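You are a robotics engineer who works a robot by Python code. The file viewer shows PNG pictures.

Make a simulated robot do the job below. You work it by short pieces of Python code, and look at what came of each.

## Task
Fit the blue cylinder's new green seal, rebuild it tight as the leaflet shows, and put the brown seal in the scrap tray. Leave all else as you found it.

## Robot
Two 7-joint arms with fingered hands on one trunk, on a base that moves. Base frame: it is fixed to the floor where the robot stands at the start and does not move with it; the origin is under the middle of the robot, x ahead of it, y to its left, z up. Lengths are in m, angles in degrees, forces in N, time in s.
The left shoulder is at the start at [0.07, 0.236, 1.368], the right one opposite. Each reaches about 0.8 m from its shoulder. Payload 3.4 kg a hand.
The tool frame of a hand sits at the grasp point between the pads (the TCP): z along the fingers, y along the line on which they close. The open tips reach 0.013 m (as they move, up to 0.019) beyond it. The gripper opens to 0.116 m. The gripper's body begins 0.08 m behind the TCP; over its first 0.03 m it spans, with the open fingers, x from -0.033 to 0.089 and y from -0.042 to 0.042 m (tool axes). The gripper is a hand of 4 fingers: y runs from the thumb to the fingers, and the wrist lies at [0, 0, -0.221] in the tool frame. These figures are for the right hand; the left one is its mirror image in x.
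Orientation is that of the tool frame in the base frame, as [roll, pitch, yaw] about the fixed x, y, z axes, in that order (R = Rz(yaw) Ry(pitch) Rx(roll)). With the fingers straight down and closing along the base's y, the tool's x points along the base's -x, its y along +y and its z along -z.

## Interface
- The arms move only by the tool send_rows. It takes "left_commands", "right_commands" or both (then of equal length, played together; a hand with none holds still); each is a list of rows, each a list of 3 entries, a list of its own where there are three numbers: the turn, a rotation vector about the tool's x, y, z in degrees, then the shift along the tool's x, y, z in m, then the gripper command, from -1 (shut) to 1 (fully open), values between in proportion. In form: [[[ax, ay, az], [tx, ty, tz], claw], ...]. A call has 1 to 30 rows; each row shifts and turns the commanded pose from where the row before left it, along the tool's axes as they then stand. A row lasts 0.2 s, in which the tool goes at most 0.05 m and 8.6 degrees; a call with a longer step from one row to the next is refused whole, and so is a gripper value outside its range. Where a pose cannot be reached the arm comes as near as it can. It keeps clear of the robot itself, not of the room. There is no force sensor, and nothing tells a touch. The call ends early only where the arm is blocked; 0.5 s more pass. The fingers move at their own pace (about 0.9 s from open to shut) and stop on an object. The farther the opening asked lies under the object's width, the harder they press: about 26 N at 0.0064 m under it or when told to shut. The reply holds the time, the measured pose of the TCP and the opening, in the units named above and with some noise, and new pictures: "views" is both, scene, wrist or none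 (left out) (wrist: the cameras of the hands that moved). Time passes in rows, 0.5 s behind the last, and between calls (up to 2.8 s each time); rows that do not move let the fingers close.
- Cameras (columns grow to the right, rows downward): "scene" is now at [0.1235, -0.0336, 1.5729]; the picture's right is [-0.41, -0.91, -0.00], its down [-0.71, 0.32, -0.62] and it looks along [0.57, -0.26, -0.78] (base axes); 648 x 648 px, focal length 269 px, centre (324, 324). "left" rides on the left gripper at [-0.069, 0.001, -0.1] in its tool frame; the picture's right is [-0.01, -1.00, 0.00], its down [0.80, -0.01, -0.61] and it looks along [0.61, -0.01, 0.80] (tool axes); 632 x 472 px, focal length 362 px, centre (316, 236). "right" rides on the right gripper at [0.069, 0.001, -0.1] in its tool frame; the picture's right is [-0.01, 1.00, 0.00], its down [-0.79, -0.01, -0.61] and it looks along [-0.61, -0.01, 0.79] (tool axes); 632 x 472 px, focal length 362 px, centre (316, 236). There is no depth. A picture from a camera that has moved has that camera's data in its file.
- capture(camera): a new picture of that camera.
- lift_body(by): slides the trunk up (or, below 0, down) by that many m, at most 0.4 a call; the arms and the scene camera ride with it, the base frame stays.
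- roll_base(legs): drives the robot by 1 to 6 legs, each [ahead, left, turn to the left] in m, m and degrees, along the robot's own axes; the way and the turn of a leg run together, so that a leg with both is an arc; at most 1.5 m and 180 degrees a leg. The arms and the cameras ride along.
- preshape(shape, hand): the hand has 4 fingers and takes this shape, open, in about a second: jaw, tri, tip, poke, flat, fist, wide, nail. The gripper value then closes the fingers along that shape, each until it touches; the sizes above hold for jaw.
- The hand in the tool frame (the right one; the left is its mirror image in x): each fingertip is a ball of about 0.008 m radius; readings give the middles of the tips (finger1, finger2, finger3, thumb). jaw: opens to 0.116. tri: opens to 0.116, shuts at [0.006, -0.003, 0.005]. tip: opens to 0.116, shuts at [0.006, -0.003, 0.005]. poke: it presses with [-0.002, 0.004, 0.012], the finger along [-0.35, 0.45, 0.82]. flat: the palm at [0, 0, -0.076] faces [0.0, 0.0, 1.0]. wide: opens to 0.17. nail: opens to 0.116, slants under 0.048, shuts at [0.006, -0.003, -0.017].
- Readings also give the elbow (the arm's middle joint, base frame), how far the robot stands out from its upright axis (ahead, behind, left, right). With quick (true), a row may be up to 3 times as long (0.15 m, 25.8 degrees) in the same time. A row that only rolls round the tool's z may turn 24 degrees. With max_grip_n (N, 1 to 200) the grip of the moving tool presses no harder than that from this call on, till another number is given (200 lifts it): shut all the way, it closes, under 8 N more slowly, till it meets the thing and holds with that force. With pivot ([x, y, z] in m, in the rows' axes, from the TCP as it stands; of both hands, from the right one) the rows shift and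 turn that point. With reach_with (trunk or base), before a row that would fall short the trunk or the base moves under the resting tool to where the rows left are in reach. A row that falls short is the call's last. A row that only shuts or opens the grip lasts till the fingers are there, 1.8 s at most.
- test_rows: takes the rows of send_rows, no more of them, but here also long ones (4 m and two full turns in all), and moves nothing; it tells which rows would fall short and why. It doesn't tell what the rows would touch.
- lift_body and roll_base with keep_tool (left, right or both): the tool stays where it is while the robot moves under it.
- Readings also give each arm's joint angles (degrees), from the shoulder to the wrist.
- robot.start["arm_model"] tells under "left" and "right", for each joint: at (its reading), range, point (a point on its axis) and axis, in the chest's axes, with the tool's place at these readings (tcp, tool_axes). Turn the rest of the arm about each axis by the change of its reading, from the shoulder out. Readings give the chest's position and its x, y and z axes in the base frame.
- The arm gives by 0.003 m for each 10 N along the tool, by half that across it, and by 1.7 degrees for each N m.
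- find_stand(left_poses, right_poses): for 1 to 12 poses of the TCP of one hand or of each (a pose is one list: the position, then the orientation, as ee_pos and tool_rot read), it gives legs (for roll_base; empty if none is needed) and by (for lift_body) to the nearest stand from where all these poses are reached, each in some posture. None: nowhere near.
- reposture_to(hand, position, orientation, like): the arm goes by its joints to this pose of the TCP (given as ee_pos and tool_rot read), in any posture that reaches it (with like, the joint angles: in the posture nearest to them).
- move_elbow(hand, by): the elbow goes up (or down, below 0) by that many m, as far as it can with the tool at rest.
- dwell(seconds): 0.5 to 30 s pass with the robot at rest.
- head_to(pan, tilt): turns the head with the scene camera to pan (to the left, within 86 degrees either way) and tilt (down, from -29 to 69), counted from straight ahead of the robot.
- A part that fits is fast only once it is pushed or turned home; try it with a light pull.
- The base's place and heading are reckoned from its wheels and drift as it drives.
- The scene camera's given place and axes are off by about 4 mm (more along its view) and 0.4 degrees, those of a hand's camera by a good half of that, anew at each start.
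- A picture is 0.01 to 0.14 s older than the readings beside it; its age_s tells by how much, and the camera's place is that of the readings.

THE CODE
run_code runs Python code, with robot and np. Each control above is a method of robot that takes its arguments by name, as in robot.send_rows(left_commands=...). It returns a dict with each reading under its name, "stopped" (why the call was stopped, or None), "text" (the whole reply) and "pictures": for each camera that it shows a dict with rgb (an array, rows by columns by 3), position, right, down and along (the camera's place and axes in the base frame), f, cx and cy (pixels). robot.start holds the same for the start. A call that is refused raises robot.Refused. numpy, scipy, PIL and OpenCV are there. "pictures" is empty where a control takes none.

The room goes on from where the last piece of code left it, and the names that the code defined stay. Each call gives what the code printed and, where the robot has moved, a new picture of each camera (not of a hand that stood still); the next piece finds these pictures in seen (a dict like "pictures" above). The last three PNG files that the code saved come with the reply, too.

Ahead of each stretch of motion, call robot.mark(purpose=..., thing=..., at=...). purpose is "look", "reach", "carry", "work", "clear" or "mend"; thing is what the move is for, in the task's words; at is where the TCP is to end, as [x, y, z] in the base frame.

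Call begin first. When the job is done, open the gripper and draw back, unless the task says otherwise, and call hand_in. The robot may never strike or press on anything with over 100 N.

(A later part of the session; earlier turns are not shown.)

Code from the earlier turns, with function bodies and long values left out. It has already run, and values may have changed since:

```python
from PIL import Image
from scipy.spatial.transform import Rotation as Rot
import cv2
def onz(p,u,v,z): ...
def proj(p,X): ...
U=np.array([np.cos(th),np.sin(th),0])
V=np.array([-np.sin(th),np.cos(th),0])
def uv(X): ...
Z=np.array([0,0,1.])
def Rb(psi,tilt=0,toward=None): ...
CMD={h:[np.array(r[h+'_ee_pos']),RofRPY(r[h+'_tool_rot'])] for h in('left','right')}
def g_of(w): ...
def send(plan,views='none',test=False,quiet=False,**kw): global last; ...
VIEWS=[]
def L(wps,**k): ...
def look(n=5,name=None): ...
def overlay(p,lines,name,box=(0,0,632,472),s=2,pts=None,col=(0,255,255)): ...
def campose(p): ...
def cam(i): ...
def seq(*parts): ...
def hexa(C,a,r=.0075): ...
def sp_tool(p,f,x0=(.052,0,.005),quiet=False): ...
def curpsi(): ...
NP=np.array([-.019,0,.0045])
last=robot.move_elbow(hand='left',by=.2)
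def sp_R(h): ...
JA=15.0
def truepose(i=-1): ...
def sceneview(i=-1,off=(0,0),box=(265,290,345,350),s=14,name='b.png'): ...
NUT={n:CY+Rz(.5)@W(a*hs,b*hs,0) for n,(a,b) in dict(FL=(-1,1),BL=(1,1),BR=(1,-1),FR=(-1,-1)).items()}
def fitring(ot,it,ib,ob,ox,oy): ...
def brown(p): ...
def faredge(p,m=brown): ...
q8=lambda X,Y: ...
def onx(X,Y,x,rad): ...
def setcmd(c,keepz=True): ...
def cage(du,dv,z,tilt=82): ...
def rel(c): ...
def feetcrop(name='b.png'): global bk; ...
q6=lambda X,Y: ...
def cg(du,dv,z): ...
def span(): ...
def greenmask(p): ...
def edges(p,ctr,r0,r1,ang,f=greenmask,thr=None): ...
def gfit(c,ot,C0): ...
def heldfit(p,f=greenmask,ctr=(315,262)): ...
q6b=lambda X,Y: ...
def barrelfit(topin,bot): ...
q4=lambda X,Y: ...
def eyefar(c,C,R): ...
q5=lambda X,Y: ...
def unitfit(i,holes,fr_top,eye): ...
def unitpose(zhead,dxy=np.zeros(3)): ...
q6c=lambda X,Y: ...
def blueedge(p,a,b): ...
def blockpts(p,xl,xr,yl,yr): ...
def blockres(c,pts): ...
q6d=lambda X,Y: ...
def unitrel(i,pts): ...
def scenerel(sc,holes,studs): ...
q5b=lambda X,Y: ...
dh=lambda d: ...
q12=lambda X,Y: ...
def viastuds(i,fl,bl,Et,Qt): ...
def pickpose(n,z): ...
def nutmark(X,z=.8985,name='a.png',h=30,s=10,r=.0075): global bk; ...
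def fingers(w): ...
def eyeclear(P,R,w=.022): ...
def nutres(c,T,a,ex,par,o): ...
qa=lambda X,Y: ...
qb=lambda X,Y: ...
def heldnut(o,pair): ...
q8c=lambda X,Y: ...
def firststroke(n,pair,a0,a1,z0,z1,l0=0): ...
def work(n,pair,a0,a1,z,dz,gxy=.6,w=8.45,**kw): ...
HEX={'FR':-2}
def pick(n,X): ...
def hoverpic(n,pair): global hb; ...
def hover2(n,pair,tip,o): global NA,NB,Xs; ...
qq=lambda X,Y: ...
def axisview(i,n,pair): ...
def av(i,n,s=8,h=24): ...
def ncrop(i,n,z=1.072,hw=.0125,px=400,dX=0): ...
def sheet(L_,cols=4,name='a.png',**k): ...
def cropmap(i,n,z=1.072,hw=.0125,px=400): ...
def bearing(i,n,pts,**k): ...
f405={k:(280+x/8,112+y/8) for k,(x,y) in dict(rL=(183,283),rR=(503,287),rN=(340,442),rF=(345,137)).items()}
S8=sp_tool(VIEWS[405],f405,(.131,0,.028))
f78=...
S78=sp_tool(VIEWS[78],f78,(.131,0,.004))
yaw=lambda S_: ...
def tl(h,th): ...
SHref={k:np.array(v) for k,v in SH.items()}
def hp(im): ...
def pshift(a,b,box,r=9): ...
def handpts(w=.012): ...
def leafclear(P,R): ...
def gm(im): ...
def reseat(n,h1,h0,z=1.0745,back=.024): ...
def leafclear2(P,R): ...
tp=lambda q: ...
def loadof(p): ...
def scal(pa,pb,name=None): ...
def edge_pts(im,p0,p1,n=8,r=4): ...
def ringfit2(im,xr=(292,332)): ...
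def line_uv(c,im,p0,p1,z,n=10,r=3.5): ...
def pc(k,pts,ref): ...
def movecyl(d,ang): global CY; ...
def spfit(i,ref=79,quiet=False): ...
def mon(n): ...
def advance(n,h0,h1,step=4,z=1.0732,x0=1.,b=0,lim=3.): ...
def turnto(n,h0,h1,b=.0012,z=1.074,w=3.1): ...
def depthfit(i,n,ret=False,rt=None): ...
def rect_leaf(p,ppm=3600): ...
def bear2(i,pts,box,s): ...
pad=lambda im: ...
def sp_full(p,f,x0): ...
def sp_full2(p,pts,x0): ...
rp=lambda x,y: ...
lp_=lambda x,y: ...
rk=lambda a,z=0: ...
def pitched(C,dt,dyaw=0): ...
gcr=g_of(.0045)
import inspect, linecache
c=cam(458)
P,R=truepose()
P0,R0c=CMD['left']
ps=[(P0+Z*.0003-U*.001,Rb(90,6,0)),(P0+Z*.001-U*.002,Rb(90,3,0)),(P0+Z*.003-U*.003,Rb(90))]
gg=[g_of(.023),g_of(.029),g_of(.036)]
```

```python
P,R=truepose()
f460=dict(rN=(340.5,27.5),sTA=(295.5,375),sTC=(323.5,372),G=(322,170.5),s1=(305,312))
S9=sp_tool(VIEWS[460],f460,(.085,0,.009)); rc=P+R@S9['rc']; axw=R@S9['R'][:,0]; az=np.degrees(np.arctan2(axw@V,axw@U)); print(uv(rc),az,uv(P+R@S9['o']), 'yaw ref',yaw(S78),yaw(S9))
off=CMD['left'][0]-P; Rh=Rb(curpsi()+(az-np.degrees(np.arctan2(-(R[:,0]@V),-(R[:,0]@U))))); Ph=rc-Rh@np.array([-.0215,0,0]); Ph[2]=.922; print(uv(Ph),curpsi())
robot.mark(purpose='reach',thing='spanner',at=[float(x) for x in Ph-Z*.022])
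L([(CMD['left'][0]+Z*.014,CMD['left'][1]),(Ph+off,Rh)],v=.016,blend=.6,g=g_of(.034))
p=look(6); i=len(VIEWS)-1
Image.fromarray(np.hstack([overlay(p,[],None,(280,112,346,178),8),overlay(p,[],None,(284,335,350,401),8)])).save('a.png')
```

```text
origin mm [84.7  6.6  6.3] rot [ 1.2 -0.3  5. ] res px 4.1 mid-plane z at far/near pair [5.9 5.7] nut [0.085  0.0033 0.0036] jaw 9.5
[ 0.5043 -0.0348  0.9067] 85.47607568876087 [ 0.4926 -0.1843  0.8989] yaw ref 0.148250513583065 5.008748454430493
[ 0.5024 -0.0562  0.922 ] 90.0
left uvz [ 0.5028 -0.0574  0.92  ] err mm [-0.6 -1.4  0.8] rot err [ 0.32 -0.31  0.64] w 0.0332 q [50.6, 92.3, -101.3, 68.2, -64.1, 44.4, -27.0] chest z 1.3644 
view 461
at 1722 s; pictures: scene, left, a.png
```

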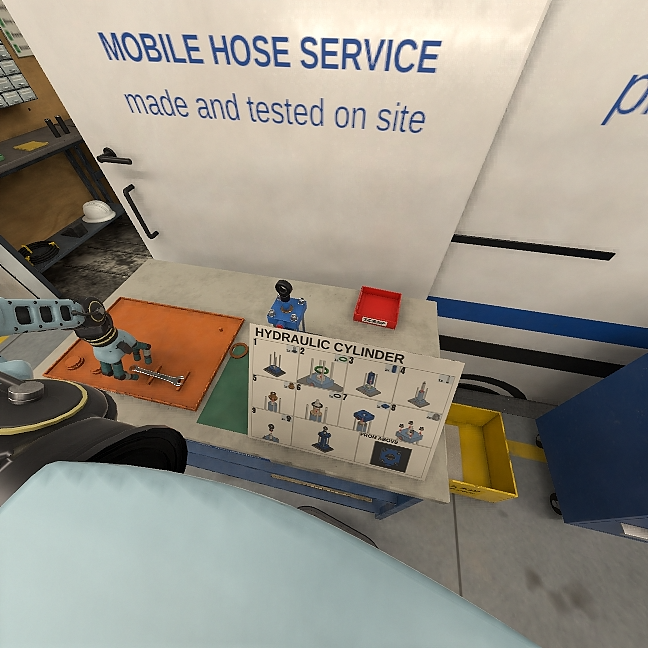

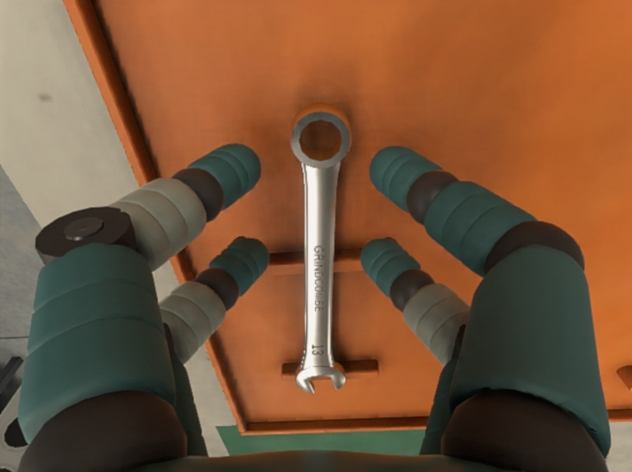

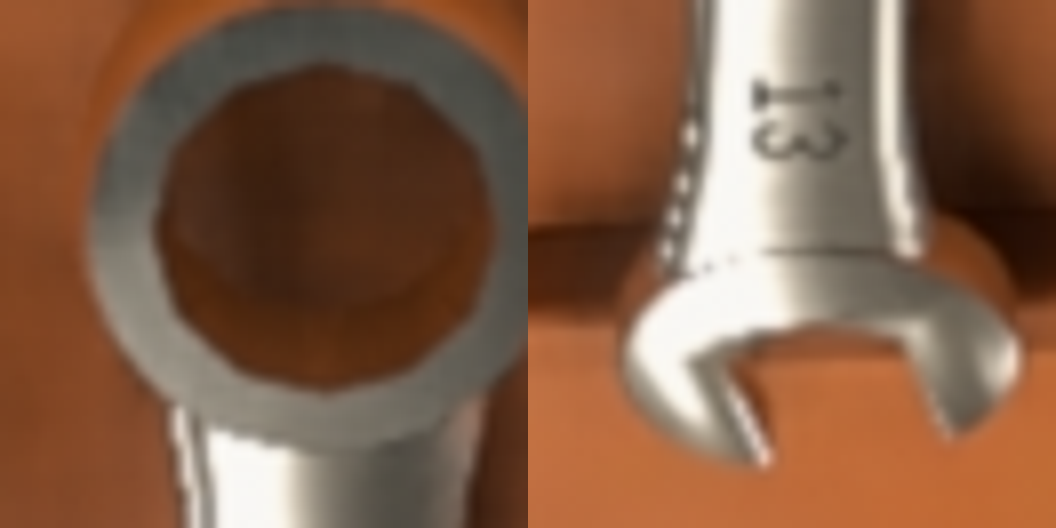

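```python
f461={k:(280+x/8,112+y/8) for k,(x,y) in dict(rL=(156,228),rR=(496,230),rN=(325,394),rF=(326,62)).items()}
f461.update({k:(284+(x-528)/8,335+y/8) for k,(x,y) in dict(sA=(690,362),sC=(897,328),sTA=(765,465),sTC=(950,438),s1=(754,95)).items()})
S9=sp_tool(VIEWS[461],f461,(.131,0,.022)); P,R=truepose(); print(S9['rc'],yaw(S9),uv(P),uv(P+R@S9['rc']), 'ref',S8['rc'],yaw(S8),S78['rc'],yaw(S78))
def dots(p,f,box,s):
    im=np.ascontiguousarray(overlay(p,[],None,box,s))
    for k,(x,y) in f.items(): cv2.circle(im,(int((x-box[0])*s),int((y-box[1])*s)),3,(255,0,0),-1)
    return im
Image.fromarray(np.hstack([dots(VIEWS[405],f405,(284,335,350,401),8),dots(VIEWS[461],f461,(284,335,350,401),8)])).save('a.png')
print(uv(truepose(405)[0]),uv(truepose(406)[0]),uv(truepose(78)[0]))
```

```text
origin mm [126.5  -0.4  19.9] rot [-1.2 -0.6  0.5] res px 2.9 mid-plane z at far/near pair [18.7 18.3] nut [ 0.1266 -0.0039  0.0173] jaw 14.0
[-0.0236 -0.0018  0.0135] 0.5005346712920695 [ 0.5011 -0.0573  0.9203] [ 0.5047 -0.0338  0.907 ] ref [-0.0174 -0.0027  0.0217] 1.6099425495096336 [-0.022   0.0001 -0.0043] 0.148250513583065
[ 0.4955 -0.0551  0.9271] [ 0.4989 -0.0604  0.8999] [ 0.4833 -0.0641  0.8999]
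at 1722 s; pictures: a.png
```

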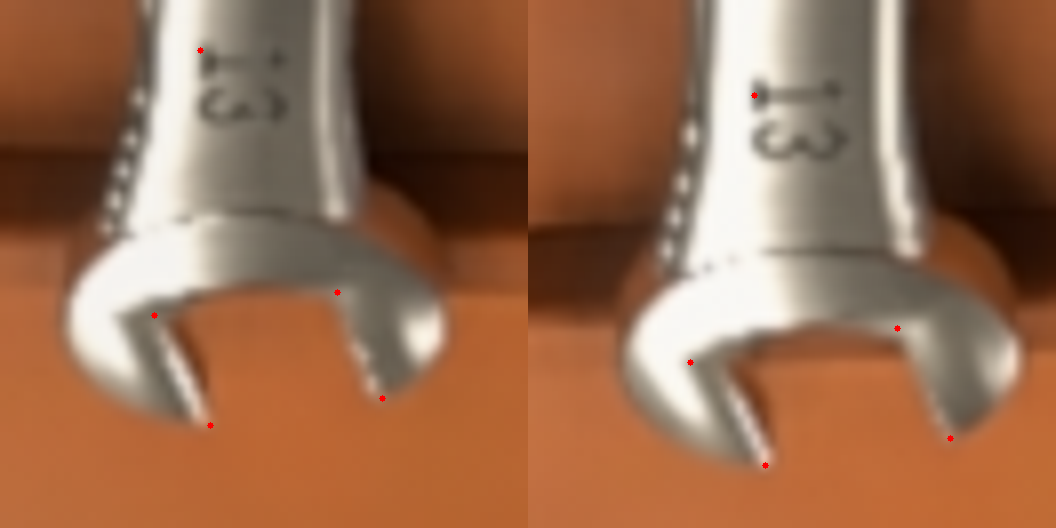

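```python
f461.update({k:(284+(x-528)/8,335+y/8) for k,(x,y) in dict(sA=(722,358),s1=(754,82)).items()})
S9=sp_tool(VIEWS[461],f461,(.131,0,.022)); print(S9['rc'],yaw(S9))
P0,R0c=CMD['left']; Q=Rot.from_euler('z',yaw(S9)-.1,degrees=True).as_matrix(); R1=R0c@Q
Pg=P0+R0c@np.array([S9['rc'][0],S9['rc'][1],0])-R1@np.array([-.0215,0,0]); Pg[2]=P0[2]+(.8992-P[2])
L([(Pg+Z*.008,R1),(Pg,R1)],n=4,g=g_of(.028))
p=look(6); i=len(VIEWS)-1; print(campose(p)[0][2],uv(truepose()[0]),last['left_fingertips'])
Image.fromarray(np.hstack([np.vstack([overlay(VIEWS[k],[],None,(270,120,360,215),5),overlay(VIEWS[k],[],None,(270,365,360,445),5)]) for k in(78,406,i)])).save('a.png')
```

```text
origin mm [127.5  -1.   20.7] rot [-0.  -0.1  0.3] res px 0.9 mid-plane z at far/near pair [20.6 20.6] nut [ 0.1275 -0.0044  0.0181] jaw 14.1
[-0.0226 -0.0019  0.0157] 0.33864155769535376
left uvz [ 0.5041 -0.0559  0.9014] err mm [-1.2 -0.9  3.3] rot err [ 0.23 -0.28  0.48] w 0.0261 q [48.9, 88.3, -102.6, 63.4, -60.1, 42.7, -30.1] chest z 1.3644 
view 462
0.9008022388755966 [ 0.5033 -0.055   0.901 ] [[-0.019, 0.0228, 0.0057], [0.0189, 0.0208, 0.0054], [0.0186, -0.022, 0.0051], [-0.0188, -0.0228, 0.0043]]
at 1723 s; pictures: scene, left, a.png
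```

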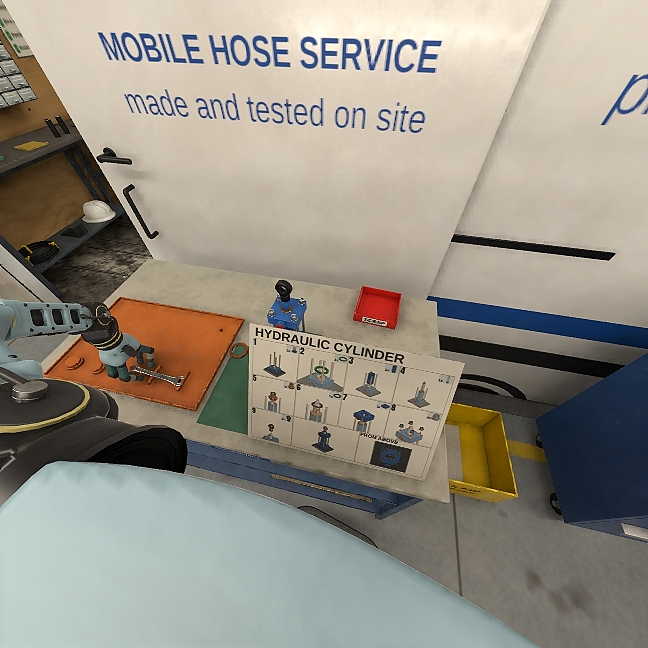

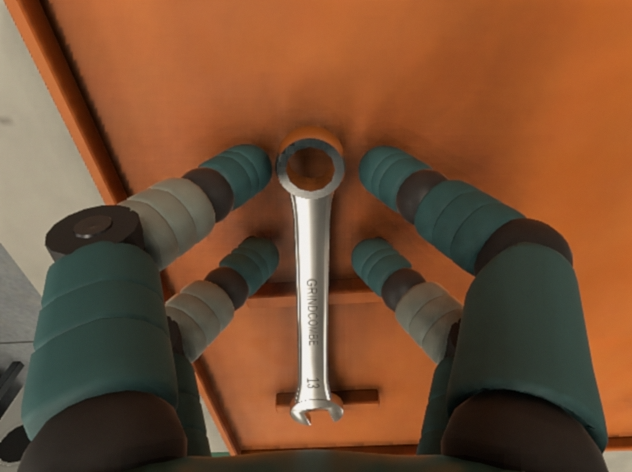

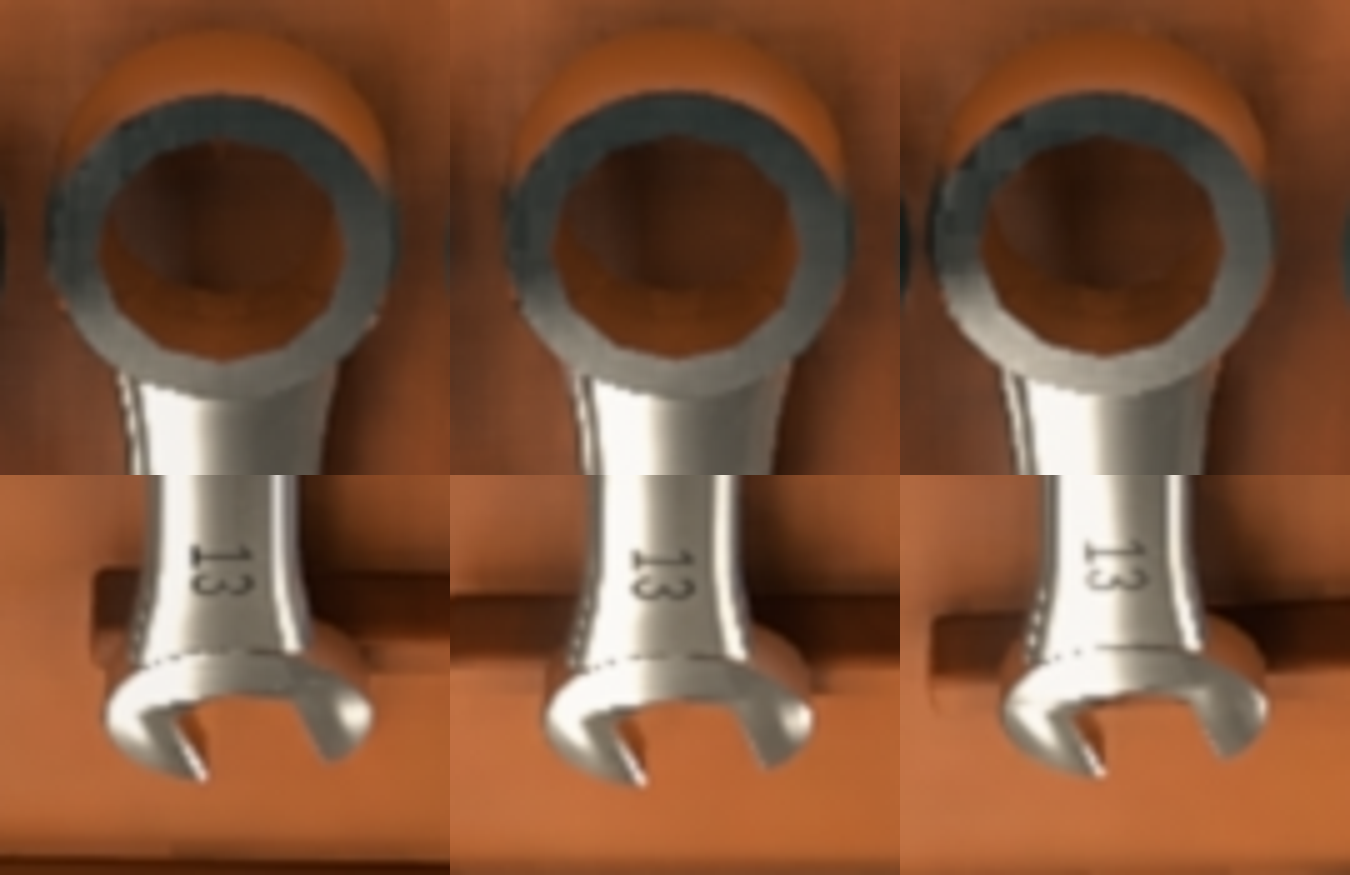

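```python
P0,R0c=CMD['left']; psi=curpsi(); Pg=P0+R0c@np.array([-.0006,.0011,0])-Z*.0023; gs=g_of(.0115)
robot.mark(purpose='work',thing='spanner, grip and lift it',at=[float(x) for x in Pg+Z*.02])
send(seq(([(Pg,R0c)]*2,g_of(.028)),([(Pg,R0c)],gs)),max_grip_n=20,quiet=True); print(last['left_fingertips'],uv(last['left_ee_pos']) if 'left_ee_pos' in last else '')
X=Pg+R0c@NP
def tl(h,th): R=Rb(psi,th,psi); return (X+Z*h-R@NP,R)
send(seq(([tl(.0015,1.5),tl(.003,3.2),tl(.0035,4.3),tl(.007,4.0),tl(.014,3),tl(.02,2)],gs))); print(last['left_fingertips'])
p=look(6); i=len(VIEWS)-1
Image.fromarray(np.hstack([overlay(VIEWS[k],[],None,(250,110,380,460),3) for k in(79,407,i)])).save('a.png'); SH=spfit(i); _=spfit(407)
```

```text
[[-0.0191, 0.0142, 0.0034], [0.0196, 0.011, 0.0036], [0.0189, -0.0112, 0.0026], [-0.0177, -0.0141, 0.004]] [ 0.4987 -0.0557  0.8985]
left uvz [ 0.5008 -0.0554  0.9167] err mm [-3.5 -1.   1.5] rot err [ 0.67 -0.21  0.48] w 0.0156 q [50.2, 92.3, -100.8, 69.6, -68.8, 43.1, -23.2] chest z 1.3644 
[[-0.0191, 0.0142, 0.0034], [0.0196, 0.011, 0.0036], [0.0189, -0.0112, 0.0026], [-0.0177, -0.0141, 0.004]]
view 463
463 [] ring [-0.7   1.42  1.38] rot [-0.  0. -0.] seat [118.7  -0.6 -52.6]
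407 [('GR', [-1.3, -0.6], 0.84), ('IN', [-1.8, -0.5], 0.85), ('CO', [-2.0, -0.6], 0.93), ('BE', [-2.6, -0.6], 0.89)] ring [ 0.64 -0.16  0.07] rot [ 0.14 -0.1   0.76] seat [118.4   1.1 -52.1]
at 1727 s; pictures: scene, left, a.png
```

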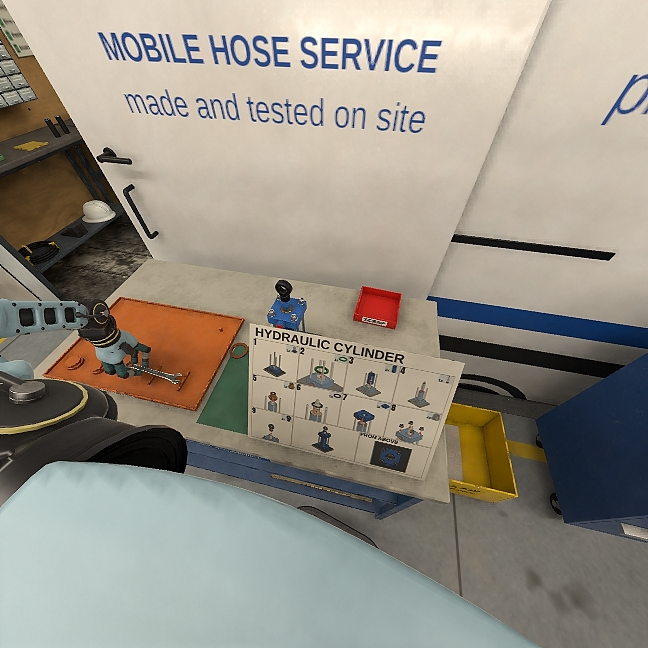

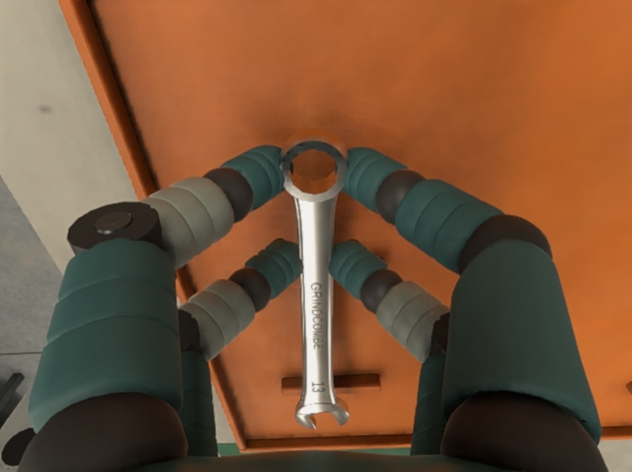

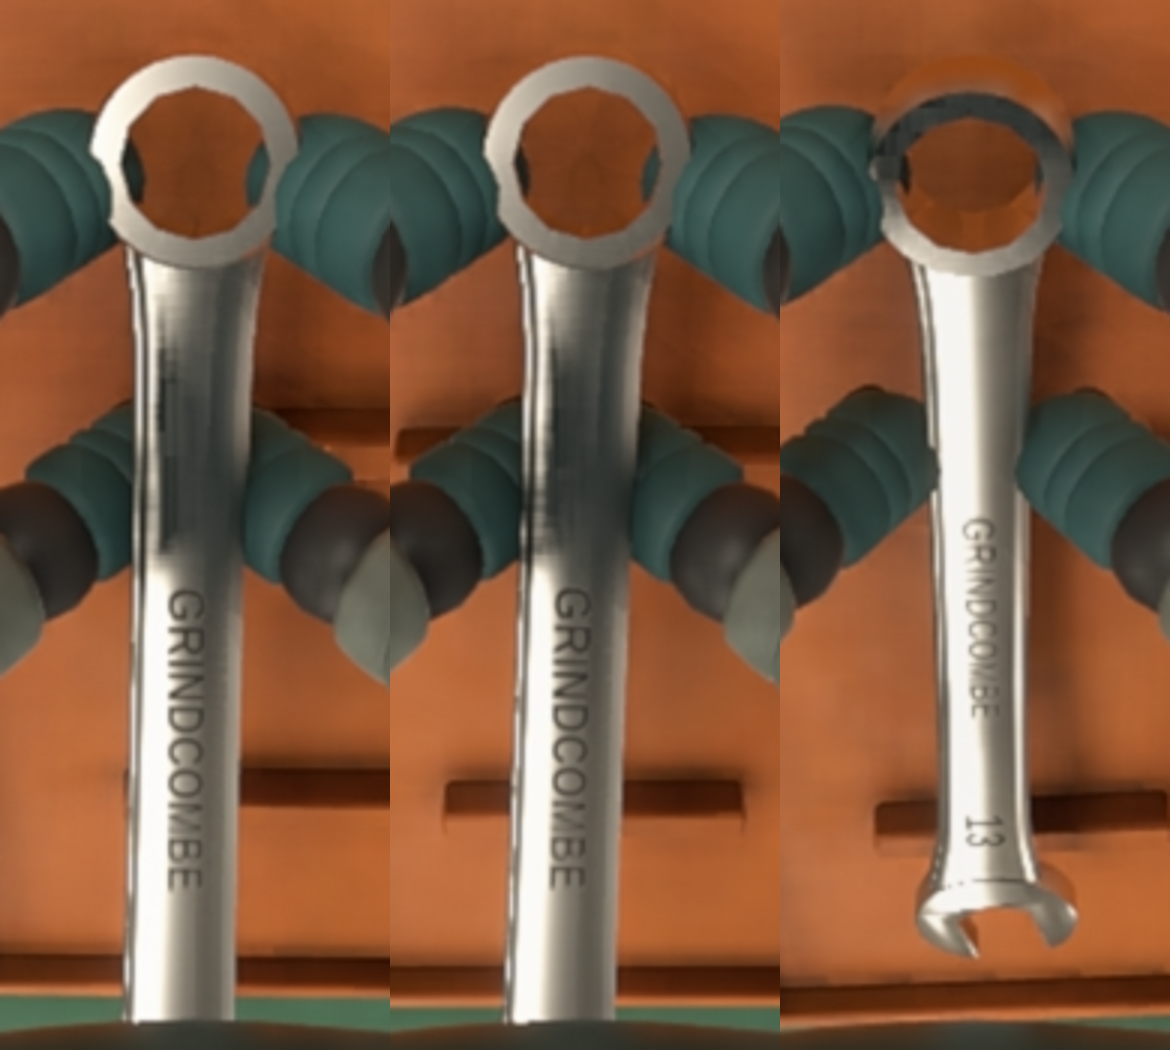

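```python
p=look(6); i=len(VIEWS)-1; print(last['left_fingertips'],last['time'] if 'time' in last else '')
Image.fromarray(np.vstack([np.hstack([overlay(VIEWS[k],[],None,(280,130,350,200),8),overlay(VIEWS[k],[],None,(286,365,356,435),8)]) for k in(463,i)])).save('a.png')
```

```text
view 464
[[-0.0191, 0.0142, 0.0034], [0.0196, 0.011, 0.0036], [0.0189, -0.0112, 0.0026], [-0.0177, -0.0141, 0.004]]
at 1727 s; pictures: a.png
```

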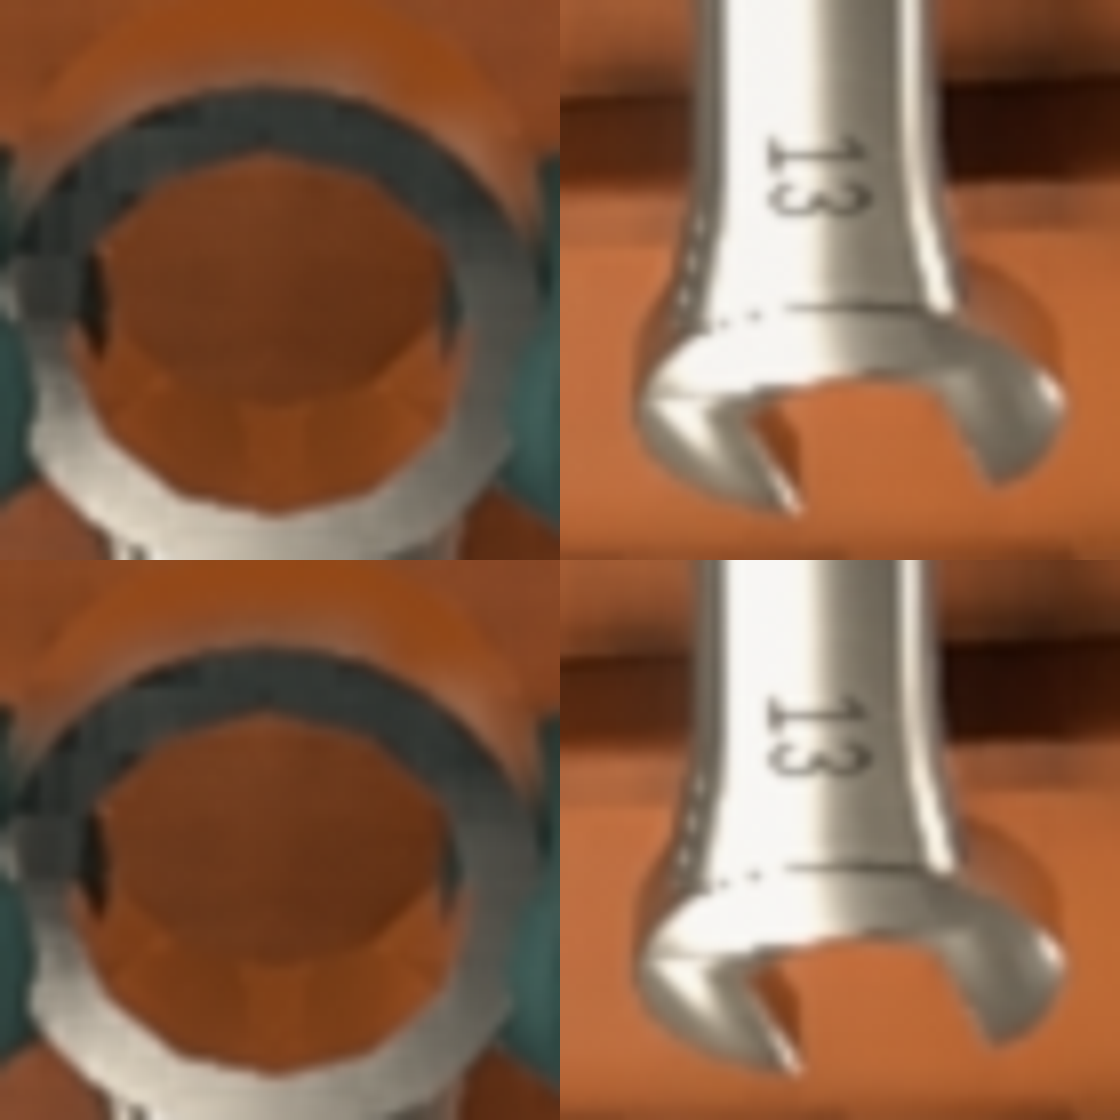

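```python
f464={k:(280+x/8,130+y/8) for k,(x,y) in dict(rL=(72,335),rR=(467,332),rN=(274,518),rF=(266,150)).items()}
f464.update({k:(286+(x-560)/8,365+y/8) for k,(x,y) in dict(sA=(748,420),sC=(935,388),sTA=(800,515),sTC=(997,487),s1=(772,138)).items()})
S10=sp_tool(VIEWS[464],f464,(.131,0,.002)); print(S10['rc'])
S78=sp_tool(VIEWS[78],f78,(.131,0,.004))
for k in(78,79,80,81,406,407,408,420,440,450,452): print(k,VIEWS[k]['tips'],VIEWS[k]['w'])
print(SHref['rc'],SHref['nut'],SHref['R'].round(3))
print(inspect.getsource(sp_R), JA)
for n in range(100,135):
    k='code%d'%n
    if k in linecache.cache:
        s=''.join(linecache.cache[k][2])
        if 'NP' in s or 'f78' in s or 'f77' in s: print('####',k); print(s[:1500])
```

```text
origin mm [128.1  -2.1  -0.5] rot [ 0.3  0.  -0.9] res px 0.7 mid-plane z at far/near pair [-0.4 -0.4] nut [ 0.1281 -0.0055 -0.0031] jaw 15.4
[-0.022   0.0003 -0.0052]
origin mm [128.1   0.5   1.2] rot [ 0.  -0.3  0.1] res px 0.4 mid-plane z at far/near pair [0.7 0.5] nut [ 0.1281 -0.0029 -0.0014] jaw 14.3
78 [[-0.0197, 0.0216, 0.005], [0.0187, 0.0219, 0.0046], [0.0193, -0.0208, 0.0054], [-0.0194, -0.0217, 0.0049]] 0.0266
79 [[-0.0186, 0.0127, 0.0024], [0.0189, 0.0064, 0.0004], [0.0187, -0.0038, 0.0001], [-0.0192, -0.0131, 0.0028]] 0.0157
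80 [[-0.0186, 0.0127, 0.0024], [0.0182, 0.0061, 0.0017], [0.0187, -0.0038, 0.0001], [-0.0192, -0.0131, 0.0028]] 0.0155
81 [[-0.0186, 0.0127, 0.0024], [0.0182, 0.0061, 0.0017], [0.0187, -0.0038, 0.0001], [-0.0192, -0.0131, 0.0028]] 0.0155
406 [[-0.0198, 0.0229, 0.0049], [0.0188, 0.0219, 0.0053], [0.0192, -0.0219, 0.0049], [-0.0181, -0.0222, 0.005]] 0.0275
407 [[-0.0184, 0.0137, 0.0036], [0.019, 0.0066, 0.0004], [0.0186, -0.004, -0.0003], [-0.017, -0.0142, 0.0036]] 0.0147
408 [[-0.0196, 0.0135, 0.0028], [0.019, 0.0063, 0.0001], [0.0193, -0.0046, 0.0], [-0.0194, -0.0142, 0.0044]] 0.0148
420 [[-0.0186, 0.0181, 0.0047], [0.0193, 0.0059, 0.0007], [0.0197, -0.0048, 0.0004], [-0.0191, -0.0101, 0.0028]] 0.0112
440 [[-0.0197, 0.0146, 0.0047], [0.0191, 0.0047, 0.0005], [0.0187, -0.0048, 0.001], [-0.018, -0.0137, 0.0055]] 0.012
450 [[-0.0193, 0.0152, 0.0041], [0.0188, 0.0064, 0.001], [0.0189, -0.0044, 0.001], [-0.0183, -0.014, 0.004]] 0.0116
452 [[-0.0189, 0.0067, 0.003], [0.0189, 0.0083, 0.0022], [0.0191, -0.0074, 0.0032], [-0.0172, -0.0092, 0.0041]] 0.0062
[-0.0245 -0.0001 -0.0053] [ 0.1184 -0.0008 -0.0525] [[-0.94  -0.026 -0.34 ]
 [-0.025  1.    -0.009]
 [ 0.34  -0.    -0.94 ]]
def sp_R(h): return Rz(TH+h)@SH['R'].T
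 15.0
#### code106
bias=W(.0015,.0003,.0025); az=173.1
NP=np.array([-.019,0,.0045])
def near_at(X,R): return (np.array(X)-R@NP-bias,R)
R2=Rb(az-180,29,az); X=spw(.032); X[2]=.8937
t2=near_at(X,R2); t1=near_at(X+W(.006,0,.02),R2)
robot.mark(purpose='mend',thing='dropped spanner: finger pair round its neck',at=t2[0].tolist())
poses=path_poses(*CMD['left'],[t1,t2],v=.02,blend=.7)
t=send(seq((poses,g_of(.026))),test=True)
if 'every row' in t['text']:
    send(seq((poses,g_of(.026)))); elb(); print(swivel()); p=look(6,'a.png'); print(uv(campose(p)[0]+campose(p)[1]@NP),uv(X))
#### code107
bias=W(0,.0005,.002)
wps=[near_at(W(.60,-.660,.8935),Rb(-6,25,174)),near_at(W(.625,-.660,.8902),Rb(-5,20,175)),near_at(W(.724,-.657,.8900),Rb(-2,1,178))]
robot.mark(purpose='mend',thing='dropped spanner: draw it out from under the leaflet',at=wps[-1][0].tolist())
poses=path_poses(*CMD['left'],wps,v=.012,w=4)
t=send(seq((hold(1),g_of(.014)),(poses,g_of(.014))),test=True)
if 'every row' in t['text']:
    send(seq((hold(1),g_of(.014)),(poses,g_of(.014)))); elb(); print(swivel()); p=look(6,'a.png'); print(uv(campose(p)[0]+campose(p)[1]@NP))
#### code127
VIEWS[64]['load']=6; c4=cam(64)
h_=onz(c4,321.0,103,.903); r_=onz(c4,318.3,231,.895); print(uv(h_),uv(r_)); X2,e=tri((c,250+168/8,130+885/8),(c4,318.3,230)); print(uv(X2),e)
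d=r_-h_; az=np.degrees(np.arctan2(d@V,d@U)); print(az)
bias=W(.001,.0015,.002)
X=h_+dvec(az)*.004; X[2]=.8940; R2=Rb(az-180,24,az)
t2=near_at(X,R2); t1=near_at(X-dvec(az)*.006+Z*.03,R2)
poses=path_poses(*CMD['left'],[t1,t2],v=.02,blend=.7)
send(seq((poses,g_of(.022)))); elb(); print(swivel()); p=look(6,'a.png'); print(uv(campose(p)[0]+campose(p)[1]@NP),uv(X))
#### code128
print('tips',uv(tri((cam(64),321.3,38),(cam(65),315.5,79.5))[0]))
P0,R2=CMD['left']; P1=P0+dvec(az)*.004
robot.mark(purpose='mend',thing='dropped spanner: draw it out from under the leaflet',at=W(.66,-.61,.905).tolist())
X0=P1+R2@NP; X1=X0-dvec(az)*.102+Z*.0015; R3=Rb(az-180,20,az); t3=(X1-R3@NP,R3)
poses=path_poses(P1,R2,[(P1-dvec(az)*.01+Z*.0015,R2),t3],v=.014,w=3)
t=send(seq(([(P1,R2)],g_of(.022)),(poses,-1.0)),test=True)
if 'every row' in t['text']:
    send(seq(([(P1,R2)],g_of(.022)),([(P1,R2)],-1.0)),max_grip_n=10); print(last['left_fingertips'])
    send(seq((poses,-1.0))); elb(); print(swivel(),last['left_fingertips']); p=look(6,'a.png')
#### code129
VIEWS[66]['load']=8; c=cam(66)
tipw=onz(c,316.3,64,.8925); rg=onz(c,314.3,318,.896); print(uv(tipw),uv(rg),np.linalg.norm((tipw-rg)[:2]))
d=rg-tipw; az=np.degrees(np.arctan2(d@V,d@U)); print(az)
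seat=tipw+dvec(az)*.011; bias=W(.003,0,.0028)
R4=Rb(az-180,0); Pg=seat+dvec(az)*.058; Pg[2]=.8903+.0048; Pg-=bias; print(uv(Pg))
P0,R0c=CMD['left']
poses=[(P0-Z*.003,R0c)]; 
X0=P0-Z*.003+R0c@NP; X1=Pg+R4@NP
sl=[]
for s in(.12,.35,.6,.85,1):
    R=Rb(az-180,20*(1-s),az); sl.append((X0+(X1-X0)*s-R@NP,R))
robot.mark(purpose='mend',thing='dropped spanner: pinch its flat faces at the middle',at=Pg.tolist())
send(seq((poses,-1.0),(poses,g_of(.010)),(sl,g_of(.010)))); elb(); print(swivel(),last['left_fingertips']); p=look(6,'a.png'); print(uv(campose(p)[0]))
at 1727 s; pictures: none, as the robot has not moved
```

```python
send(seq(([tl(.014,4.5),tl(.010,6.5),tl(.010,8.5),tl(.010,10),tl(.014,8),tl(.02,4)],gs)),max_grip_n=20); print(last['left_fingertips'])
p=look(6); i=len(VIEWS)-1
Image.fromarray(np.hstack([overlay(VIEWS[k],[],None,(250,110,380,460),3) for k in(79,407,i)])).save('a.png'); SH=spfit(i)
```

```text
left uvz [ 0.5029 -0.0565  0.9183] err mm [-1.3 -1.9  3.8] rot err [ 0.41 -0.03  0.39] w 0.0145 q [49.6, 92.7, -100.0, 71.9, -73.4, 42.1, -18.6] chest z 1.3644 
[[-0.0185, 0.014, 0.004], [0.019, 0.0049, 0.0011], [0.0192, -0.0055, 0.0008], [-0.0177, -0.0141, 0.004]]
view 465
465 [('GR', [3.7, -0.2], 0.89), ('IN', [4.2, -0.2], 0.89), ('CO', [4.8, -0.4], 0.9), ('BE', [5.3, -0.6], 0.87)] ring [ 0.6   0.73 -0.09] rot [-0.1  -0.29 -1.25] seat [118.8  -4.1 -51.7]
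at 1728 s; pictures: scene, a.png
```

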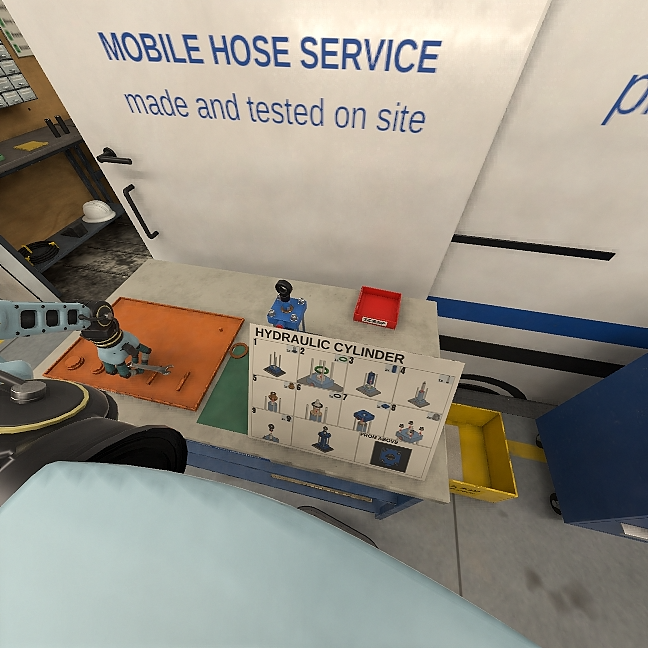

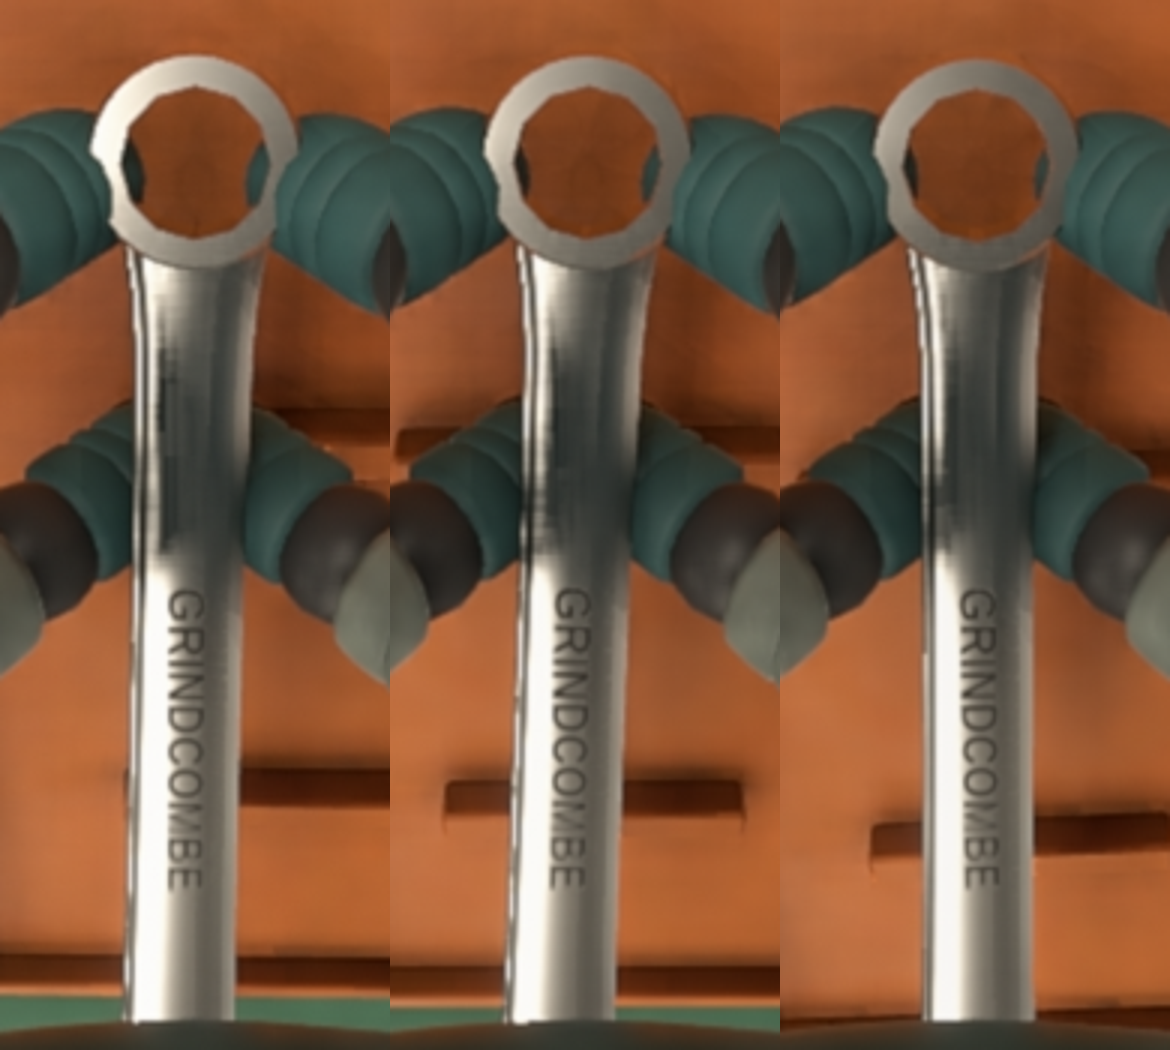

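```python
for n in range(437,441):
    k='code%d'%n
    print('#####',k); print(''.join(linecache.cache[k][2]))
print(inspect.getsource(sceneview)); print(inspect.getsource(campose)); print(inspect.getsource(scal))
for i in range(447,454):
    P,R=truepose(i); S_=spfit(i,quiet=True); seat=P+R@S_['nut']; hh=R@S_['R'][:,0]; h=np.degrees(np.arctan2(hh@V,hh@U))+JA
    Pc,Rc=campose(VIEWS[i]); Pm,Rm=VIEWS[i]['meas']
    print(i,uv(seat).round(4),'cam',uv(Pc+Rc@S_['nut']).round(4),'meas',uv(Pm+Rm@S_['nut']).round(4),'hex',round(h,1),S_['px'].round(1))
print({k:uv(v).round(4) for k,v in NUT.items()})
```

```text
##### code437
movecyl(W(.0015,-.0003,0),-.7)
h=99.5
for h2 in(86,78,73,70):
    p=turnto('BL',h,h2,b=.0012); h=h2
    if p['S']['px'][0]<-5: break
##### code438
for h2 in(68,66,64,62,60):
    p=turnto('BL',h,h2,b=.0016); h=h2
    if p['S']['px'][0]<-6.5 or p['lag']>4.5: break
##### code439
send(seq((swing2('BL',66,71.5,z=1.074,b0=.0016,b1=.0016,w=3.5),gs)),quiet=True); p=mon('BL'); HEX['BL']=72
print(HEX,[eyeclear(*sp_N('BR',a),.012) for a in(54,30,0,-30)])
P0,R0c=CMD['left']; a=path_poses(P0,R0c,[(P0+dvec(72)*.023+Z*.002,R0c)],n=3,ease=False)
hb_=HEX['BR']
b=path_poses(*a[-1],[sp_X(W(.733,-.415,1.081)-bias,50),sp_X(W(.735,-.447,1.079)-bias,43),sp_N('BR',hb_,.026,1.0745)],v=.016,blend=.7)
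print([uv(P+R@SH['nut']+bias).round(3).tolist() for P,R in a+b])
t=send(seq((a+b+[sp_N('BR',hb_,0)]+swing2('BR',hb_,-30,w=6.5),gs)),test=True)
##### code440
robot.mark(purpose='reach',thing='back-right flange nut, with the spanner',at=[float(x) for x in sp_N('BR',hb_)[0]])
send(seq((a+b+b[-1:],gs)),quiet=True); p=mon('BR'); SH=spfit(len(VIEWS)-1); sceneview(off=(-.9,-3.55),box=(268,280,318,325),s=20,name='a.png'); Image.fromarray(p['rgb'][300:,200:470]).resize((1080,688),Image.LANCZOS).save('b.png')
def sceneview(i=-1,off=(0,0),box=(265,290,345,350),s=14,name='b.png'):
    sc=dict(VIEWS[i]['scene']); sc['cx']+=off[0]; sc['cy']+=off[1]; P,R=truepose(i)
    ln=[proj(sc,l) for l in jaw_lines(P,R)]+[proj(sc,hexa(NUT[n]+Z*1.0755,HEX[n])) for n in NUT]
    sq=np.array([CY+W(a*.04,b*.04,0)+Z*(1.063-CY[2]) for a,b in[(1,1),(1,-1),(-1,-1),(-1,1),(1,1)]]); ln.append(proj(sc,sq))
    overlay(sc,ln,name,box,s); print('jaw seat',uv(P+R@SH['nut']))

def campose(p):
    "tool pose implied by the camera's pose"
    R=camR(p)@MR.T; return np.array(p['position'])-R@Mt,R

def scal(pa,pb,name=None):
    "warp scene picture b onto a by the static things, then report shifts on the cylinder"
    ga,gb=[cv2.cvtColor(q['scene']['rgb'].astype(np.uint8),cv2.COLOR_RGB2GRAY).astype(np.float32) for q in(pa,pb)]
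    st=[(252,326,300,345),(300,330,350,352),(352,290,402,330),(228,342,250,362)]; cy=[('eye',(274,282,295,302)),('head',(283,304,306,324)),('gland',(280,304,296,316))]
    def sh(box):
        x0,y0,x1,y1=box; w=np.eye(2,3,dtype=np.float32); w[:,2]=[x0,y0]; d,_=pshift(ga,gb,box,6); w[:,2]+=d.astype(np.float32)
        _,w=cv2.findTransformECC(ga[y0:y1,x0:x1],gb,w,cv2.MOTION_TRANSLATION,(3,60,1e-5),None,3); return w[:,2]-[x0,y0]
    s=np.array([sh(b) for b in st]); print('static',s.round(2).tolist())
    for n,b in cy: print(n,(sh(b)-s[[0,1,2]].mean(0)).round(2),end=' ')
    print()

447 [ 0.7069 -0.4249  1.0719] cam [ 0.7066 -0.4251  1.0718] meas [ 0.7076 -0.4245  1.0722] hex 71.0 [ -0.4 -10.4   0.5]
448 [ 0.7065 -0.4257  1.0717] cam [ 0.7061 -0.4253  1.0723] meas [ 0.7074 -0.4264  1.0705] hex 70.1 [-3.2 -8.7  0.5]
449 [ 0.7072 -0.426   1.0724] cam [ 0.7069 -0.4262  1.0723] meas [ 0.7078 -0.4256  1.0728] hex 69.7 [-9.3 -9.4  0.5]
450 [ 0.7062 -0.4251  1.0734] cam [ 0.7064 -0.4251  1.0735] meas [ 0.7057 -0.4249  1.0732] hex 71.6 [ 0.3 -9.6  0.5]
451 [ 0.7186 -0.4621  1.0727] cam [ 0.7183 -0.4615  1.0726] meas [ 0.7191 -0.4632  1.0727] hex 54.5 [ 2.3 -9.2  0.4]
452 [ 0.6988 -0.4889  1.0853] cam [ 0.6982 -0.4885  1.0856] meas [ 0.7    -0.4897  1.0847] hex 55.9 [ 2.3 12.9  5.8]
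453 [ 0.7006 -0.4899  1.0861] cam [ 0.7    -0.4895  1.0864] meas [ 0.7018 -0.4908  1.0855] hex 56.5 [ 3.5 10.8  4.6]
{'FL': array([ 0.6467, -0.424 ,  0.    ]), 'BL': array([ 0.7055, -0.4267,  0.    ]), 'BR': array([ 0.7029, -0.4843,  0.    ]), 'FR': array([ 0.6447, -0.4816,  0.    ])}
at 1728 s; pictures: none, as the robot has not moved
```

```python
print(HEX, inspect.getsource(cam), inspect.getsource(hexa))
ims=[]
for i in(455,456):
    VIEWS[i]['load']=20; c=cam(i); ln=[proj(c,hexa(NUT[n]+Z*1.0755,HEX[n])) for n in NUT]; print(i,uv(c['P']).round(4),[l.mean(0).round(0) for l in ln])
    ims.append(overlay(c,ln,None,(200,280,500,472),4))
Image.fromarray(np.vstack(ims)).save('a.png')
```

```text
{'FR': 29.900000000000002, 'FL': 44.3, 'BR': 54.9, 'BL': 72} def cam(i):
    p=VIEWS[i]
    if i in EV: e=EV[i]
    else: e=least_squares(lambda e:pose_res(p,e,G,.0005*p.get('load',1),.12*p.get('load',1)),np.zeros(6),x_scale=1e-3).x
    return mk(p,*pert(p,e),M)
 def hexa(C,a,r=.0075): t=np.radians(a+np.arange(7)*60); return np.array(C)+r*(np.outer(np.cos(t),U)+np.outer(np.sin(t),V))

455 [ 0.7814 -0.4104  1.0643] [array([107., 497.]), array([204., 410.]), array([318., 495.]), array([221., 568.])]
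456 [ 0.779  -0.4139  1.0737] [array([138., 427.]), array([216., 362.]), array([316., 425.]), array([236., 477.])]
at 1728 s; pictures: a.png
```

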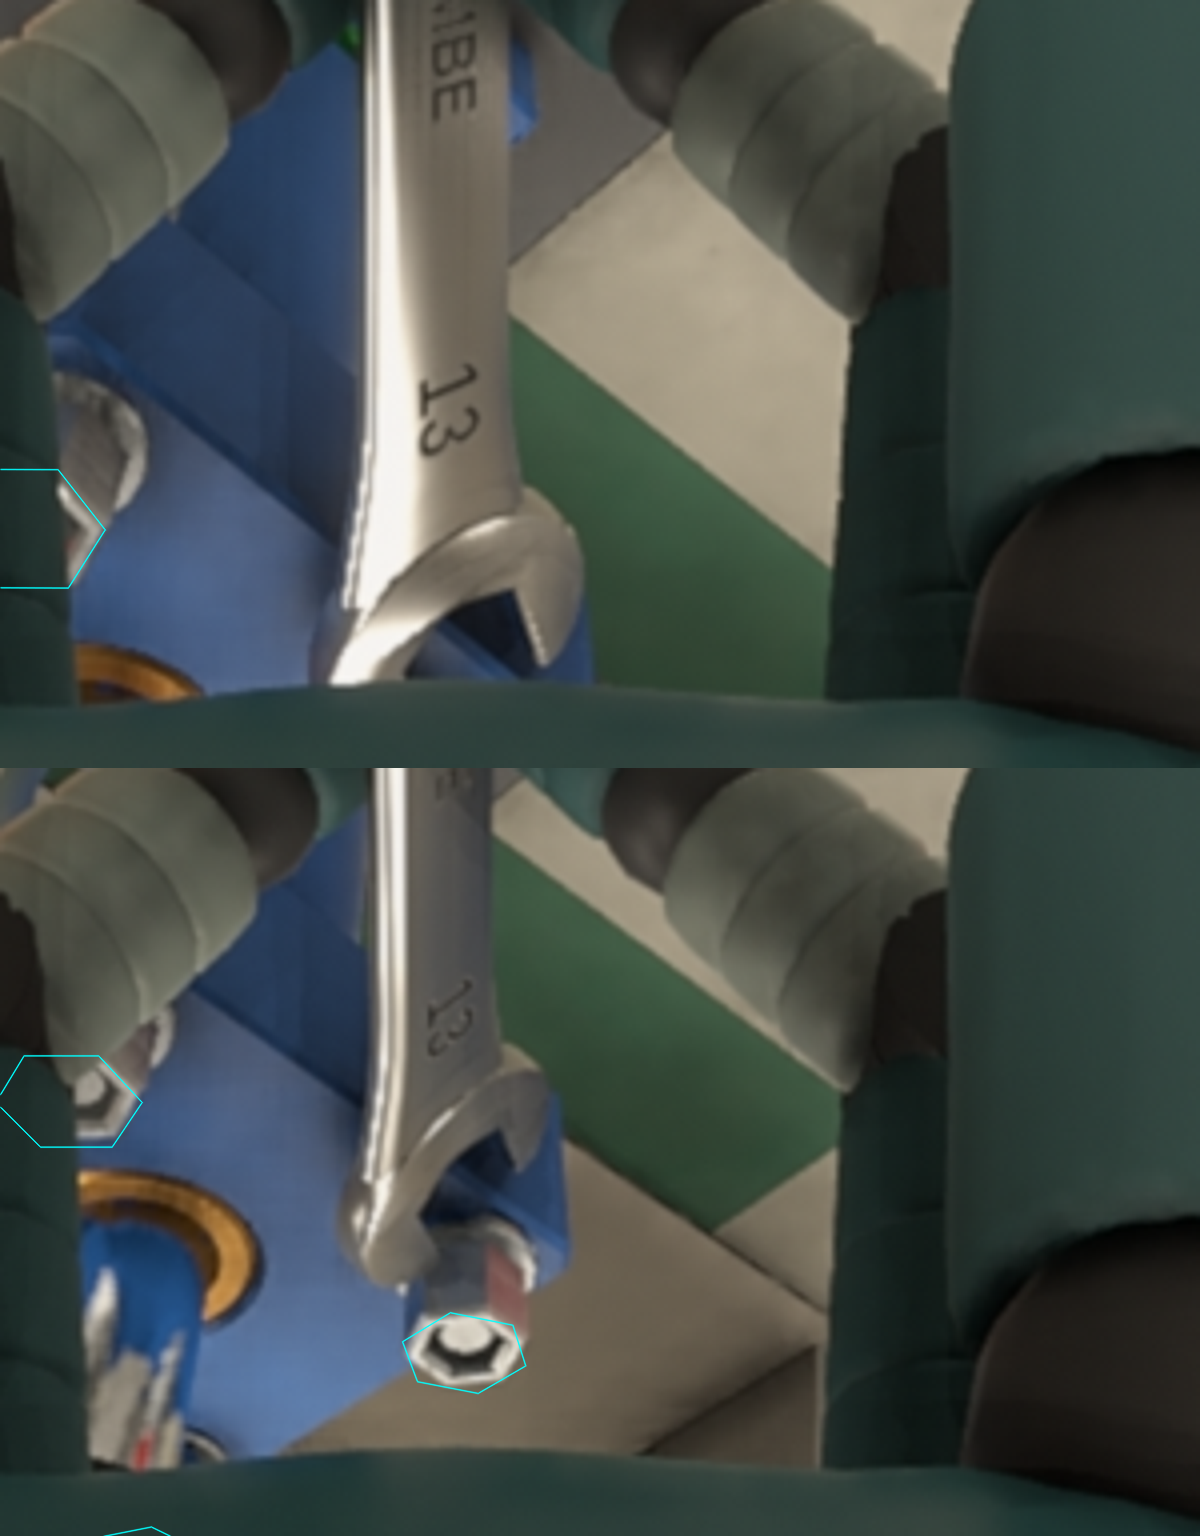

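```python
c=cam(456); box=(292,388,340,440)
a_=overlay(c,[],None,box,15); b_=overlay(c,[proj(c,hexa(NUT['BR']+Z*1.0755,54.9)),proj(c,hexa(NUT['BR']+Z*1.066,54.9))],None,box,15)
Image.fromarray(np.hstack([a_,b_])).save('a.png')
```

```text
at 1728 s; pictures: a.png
```

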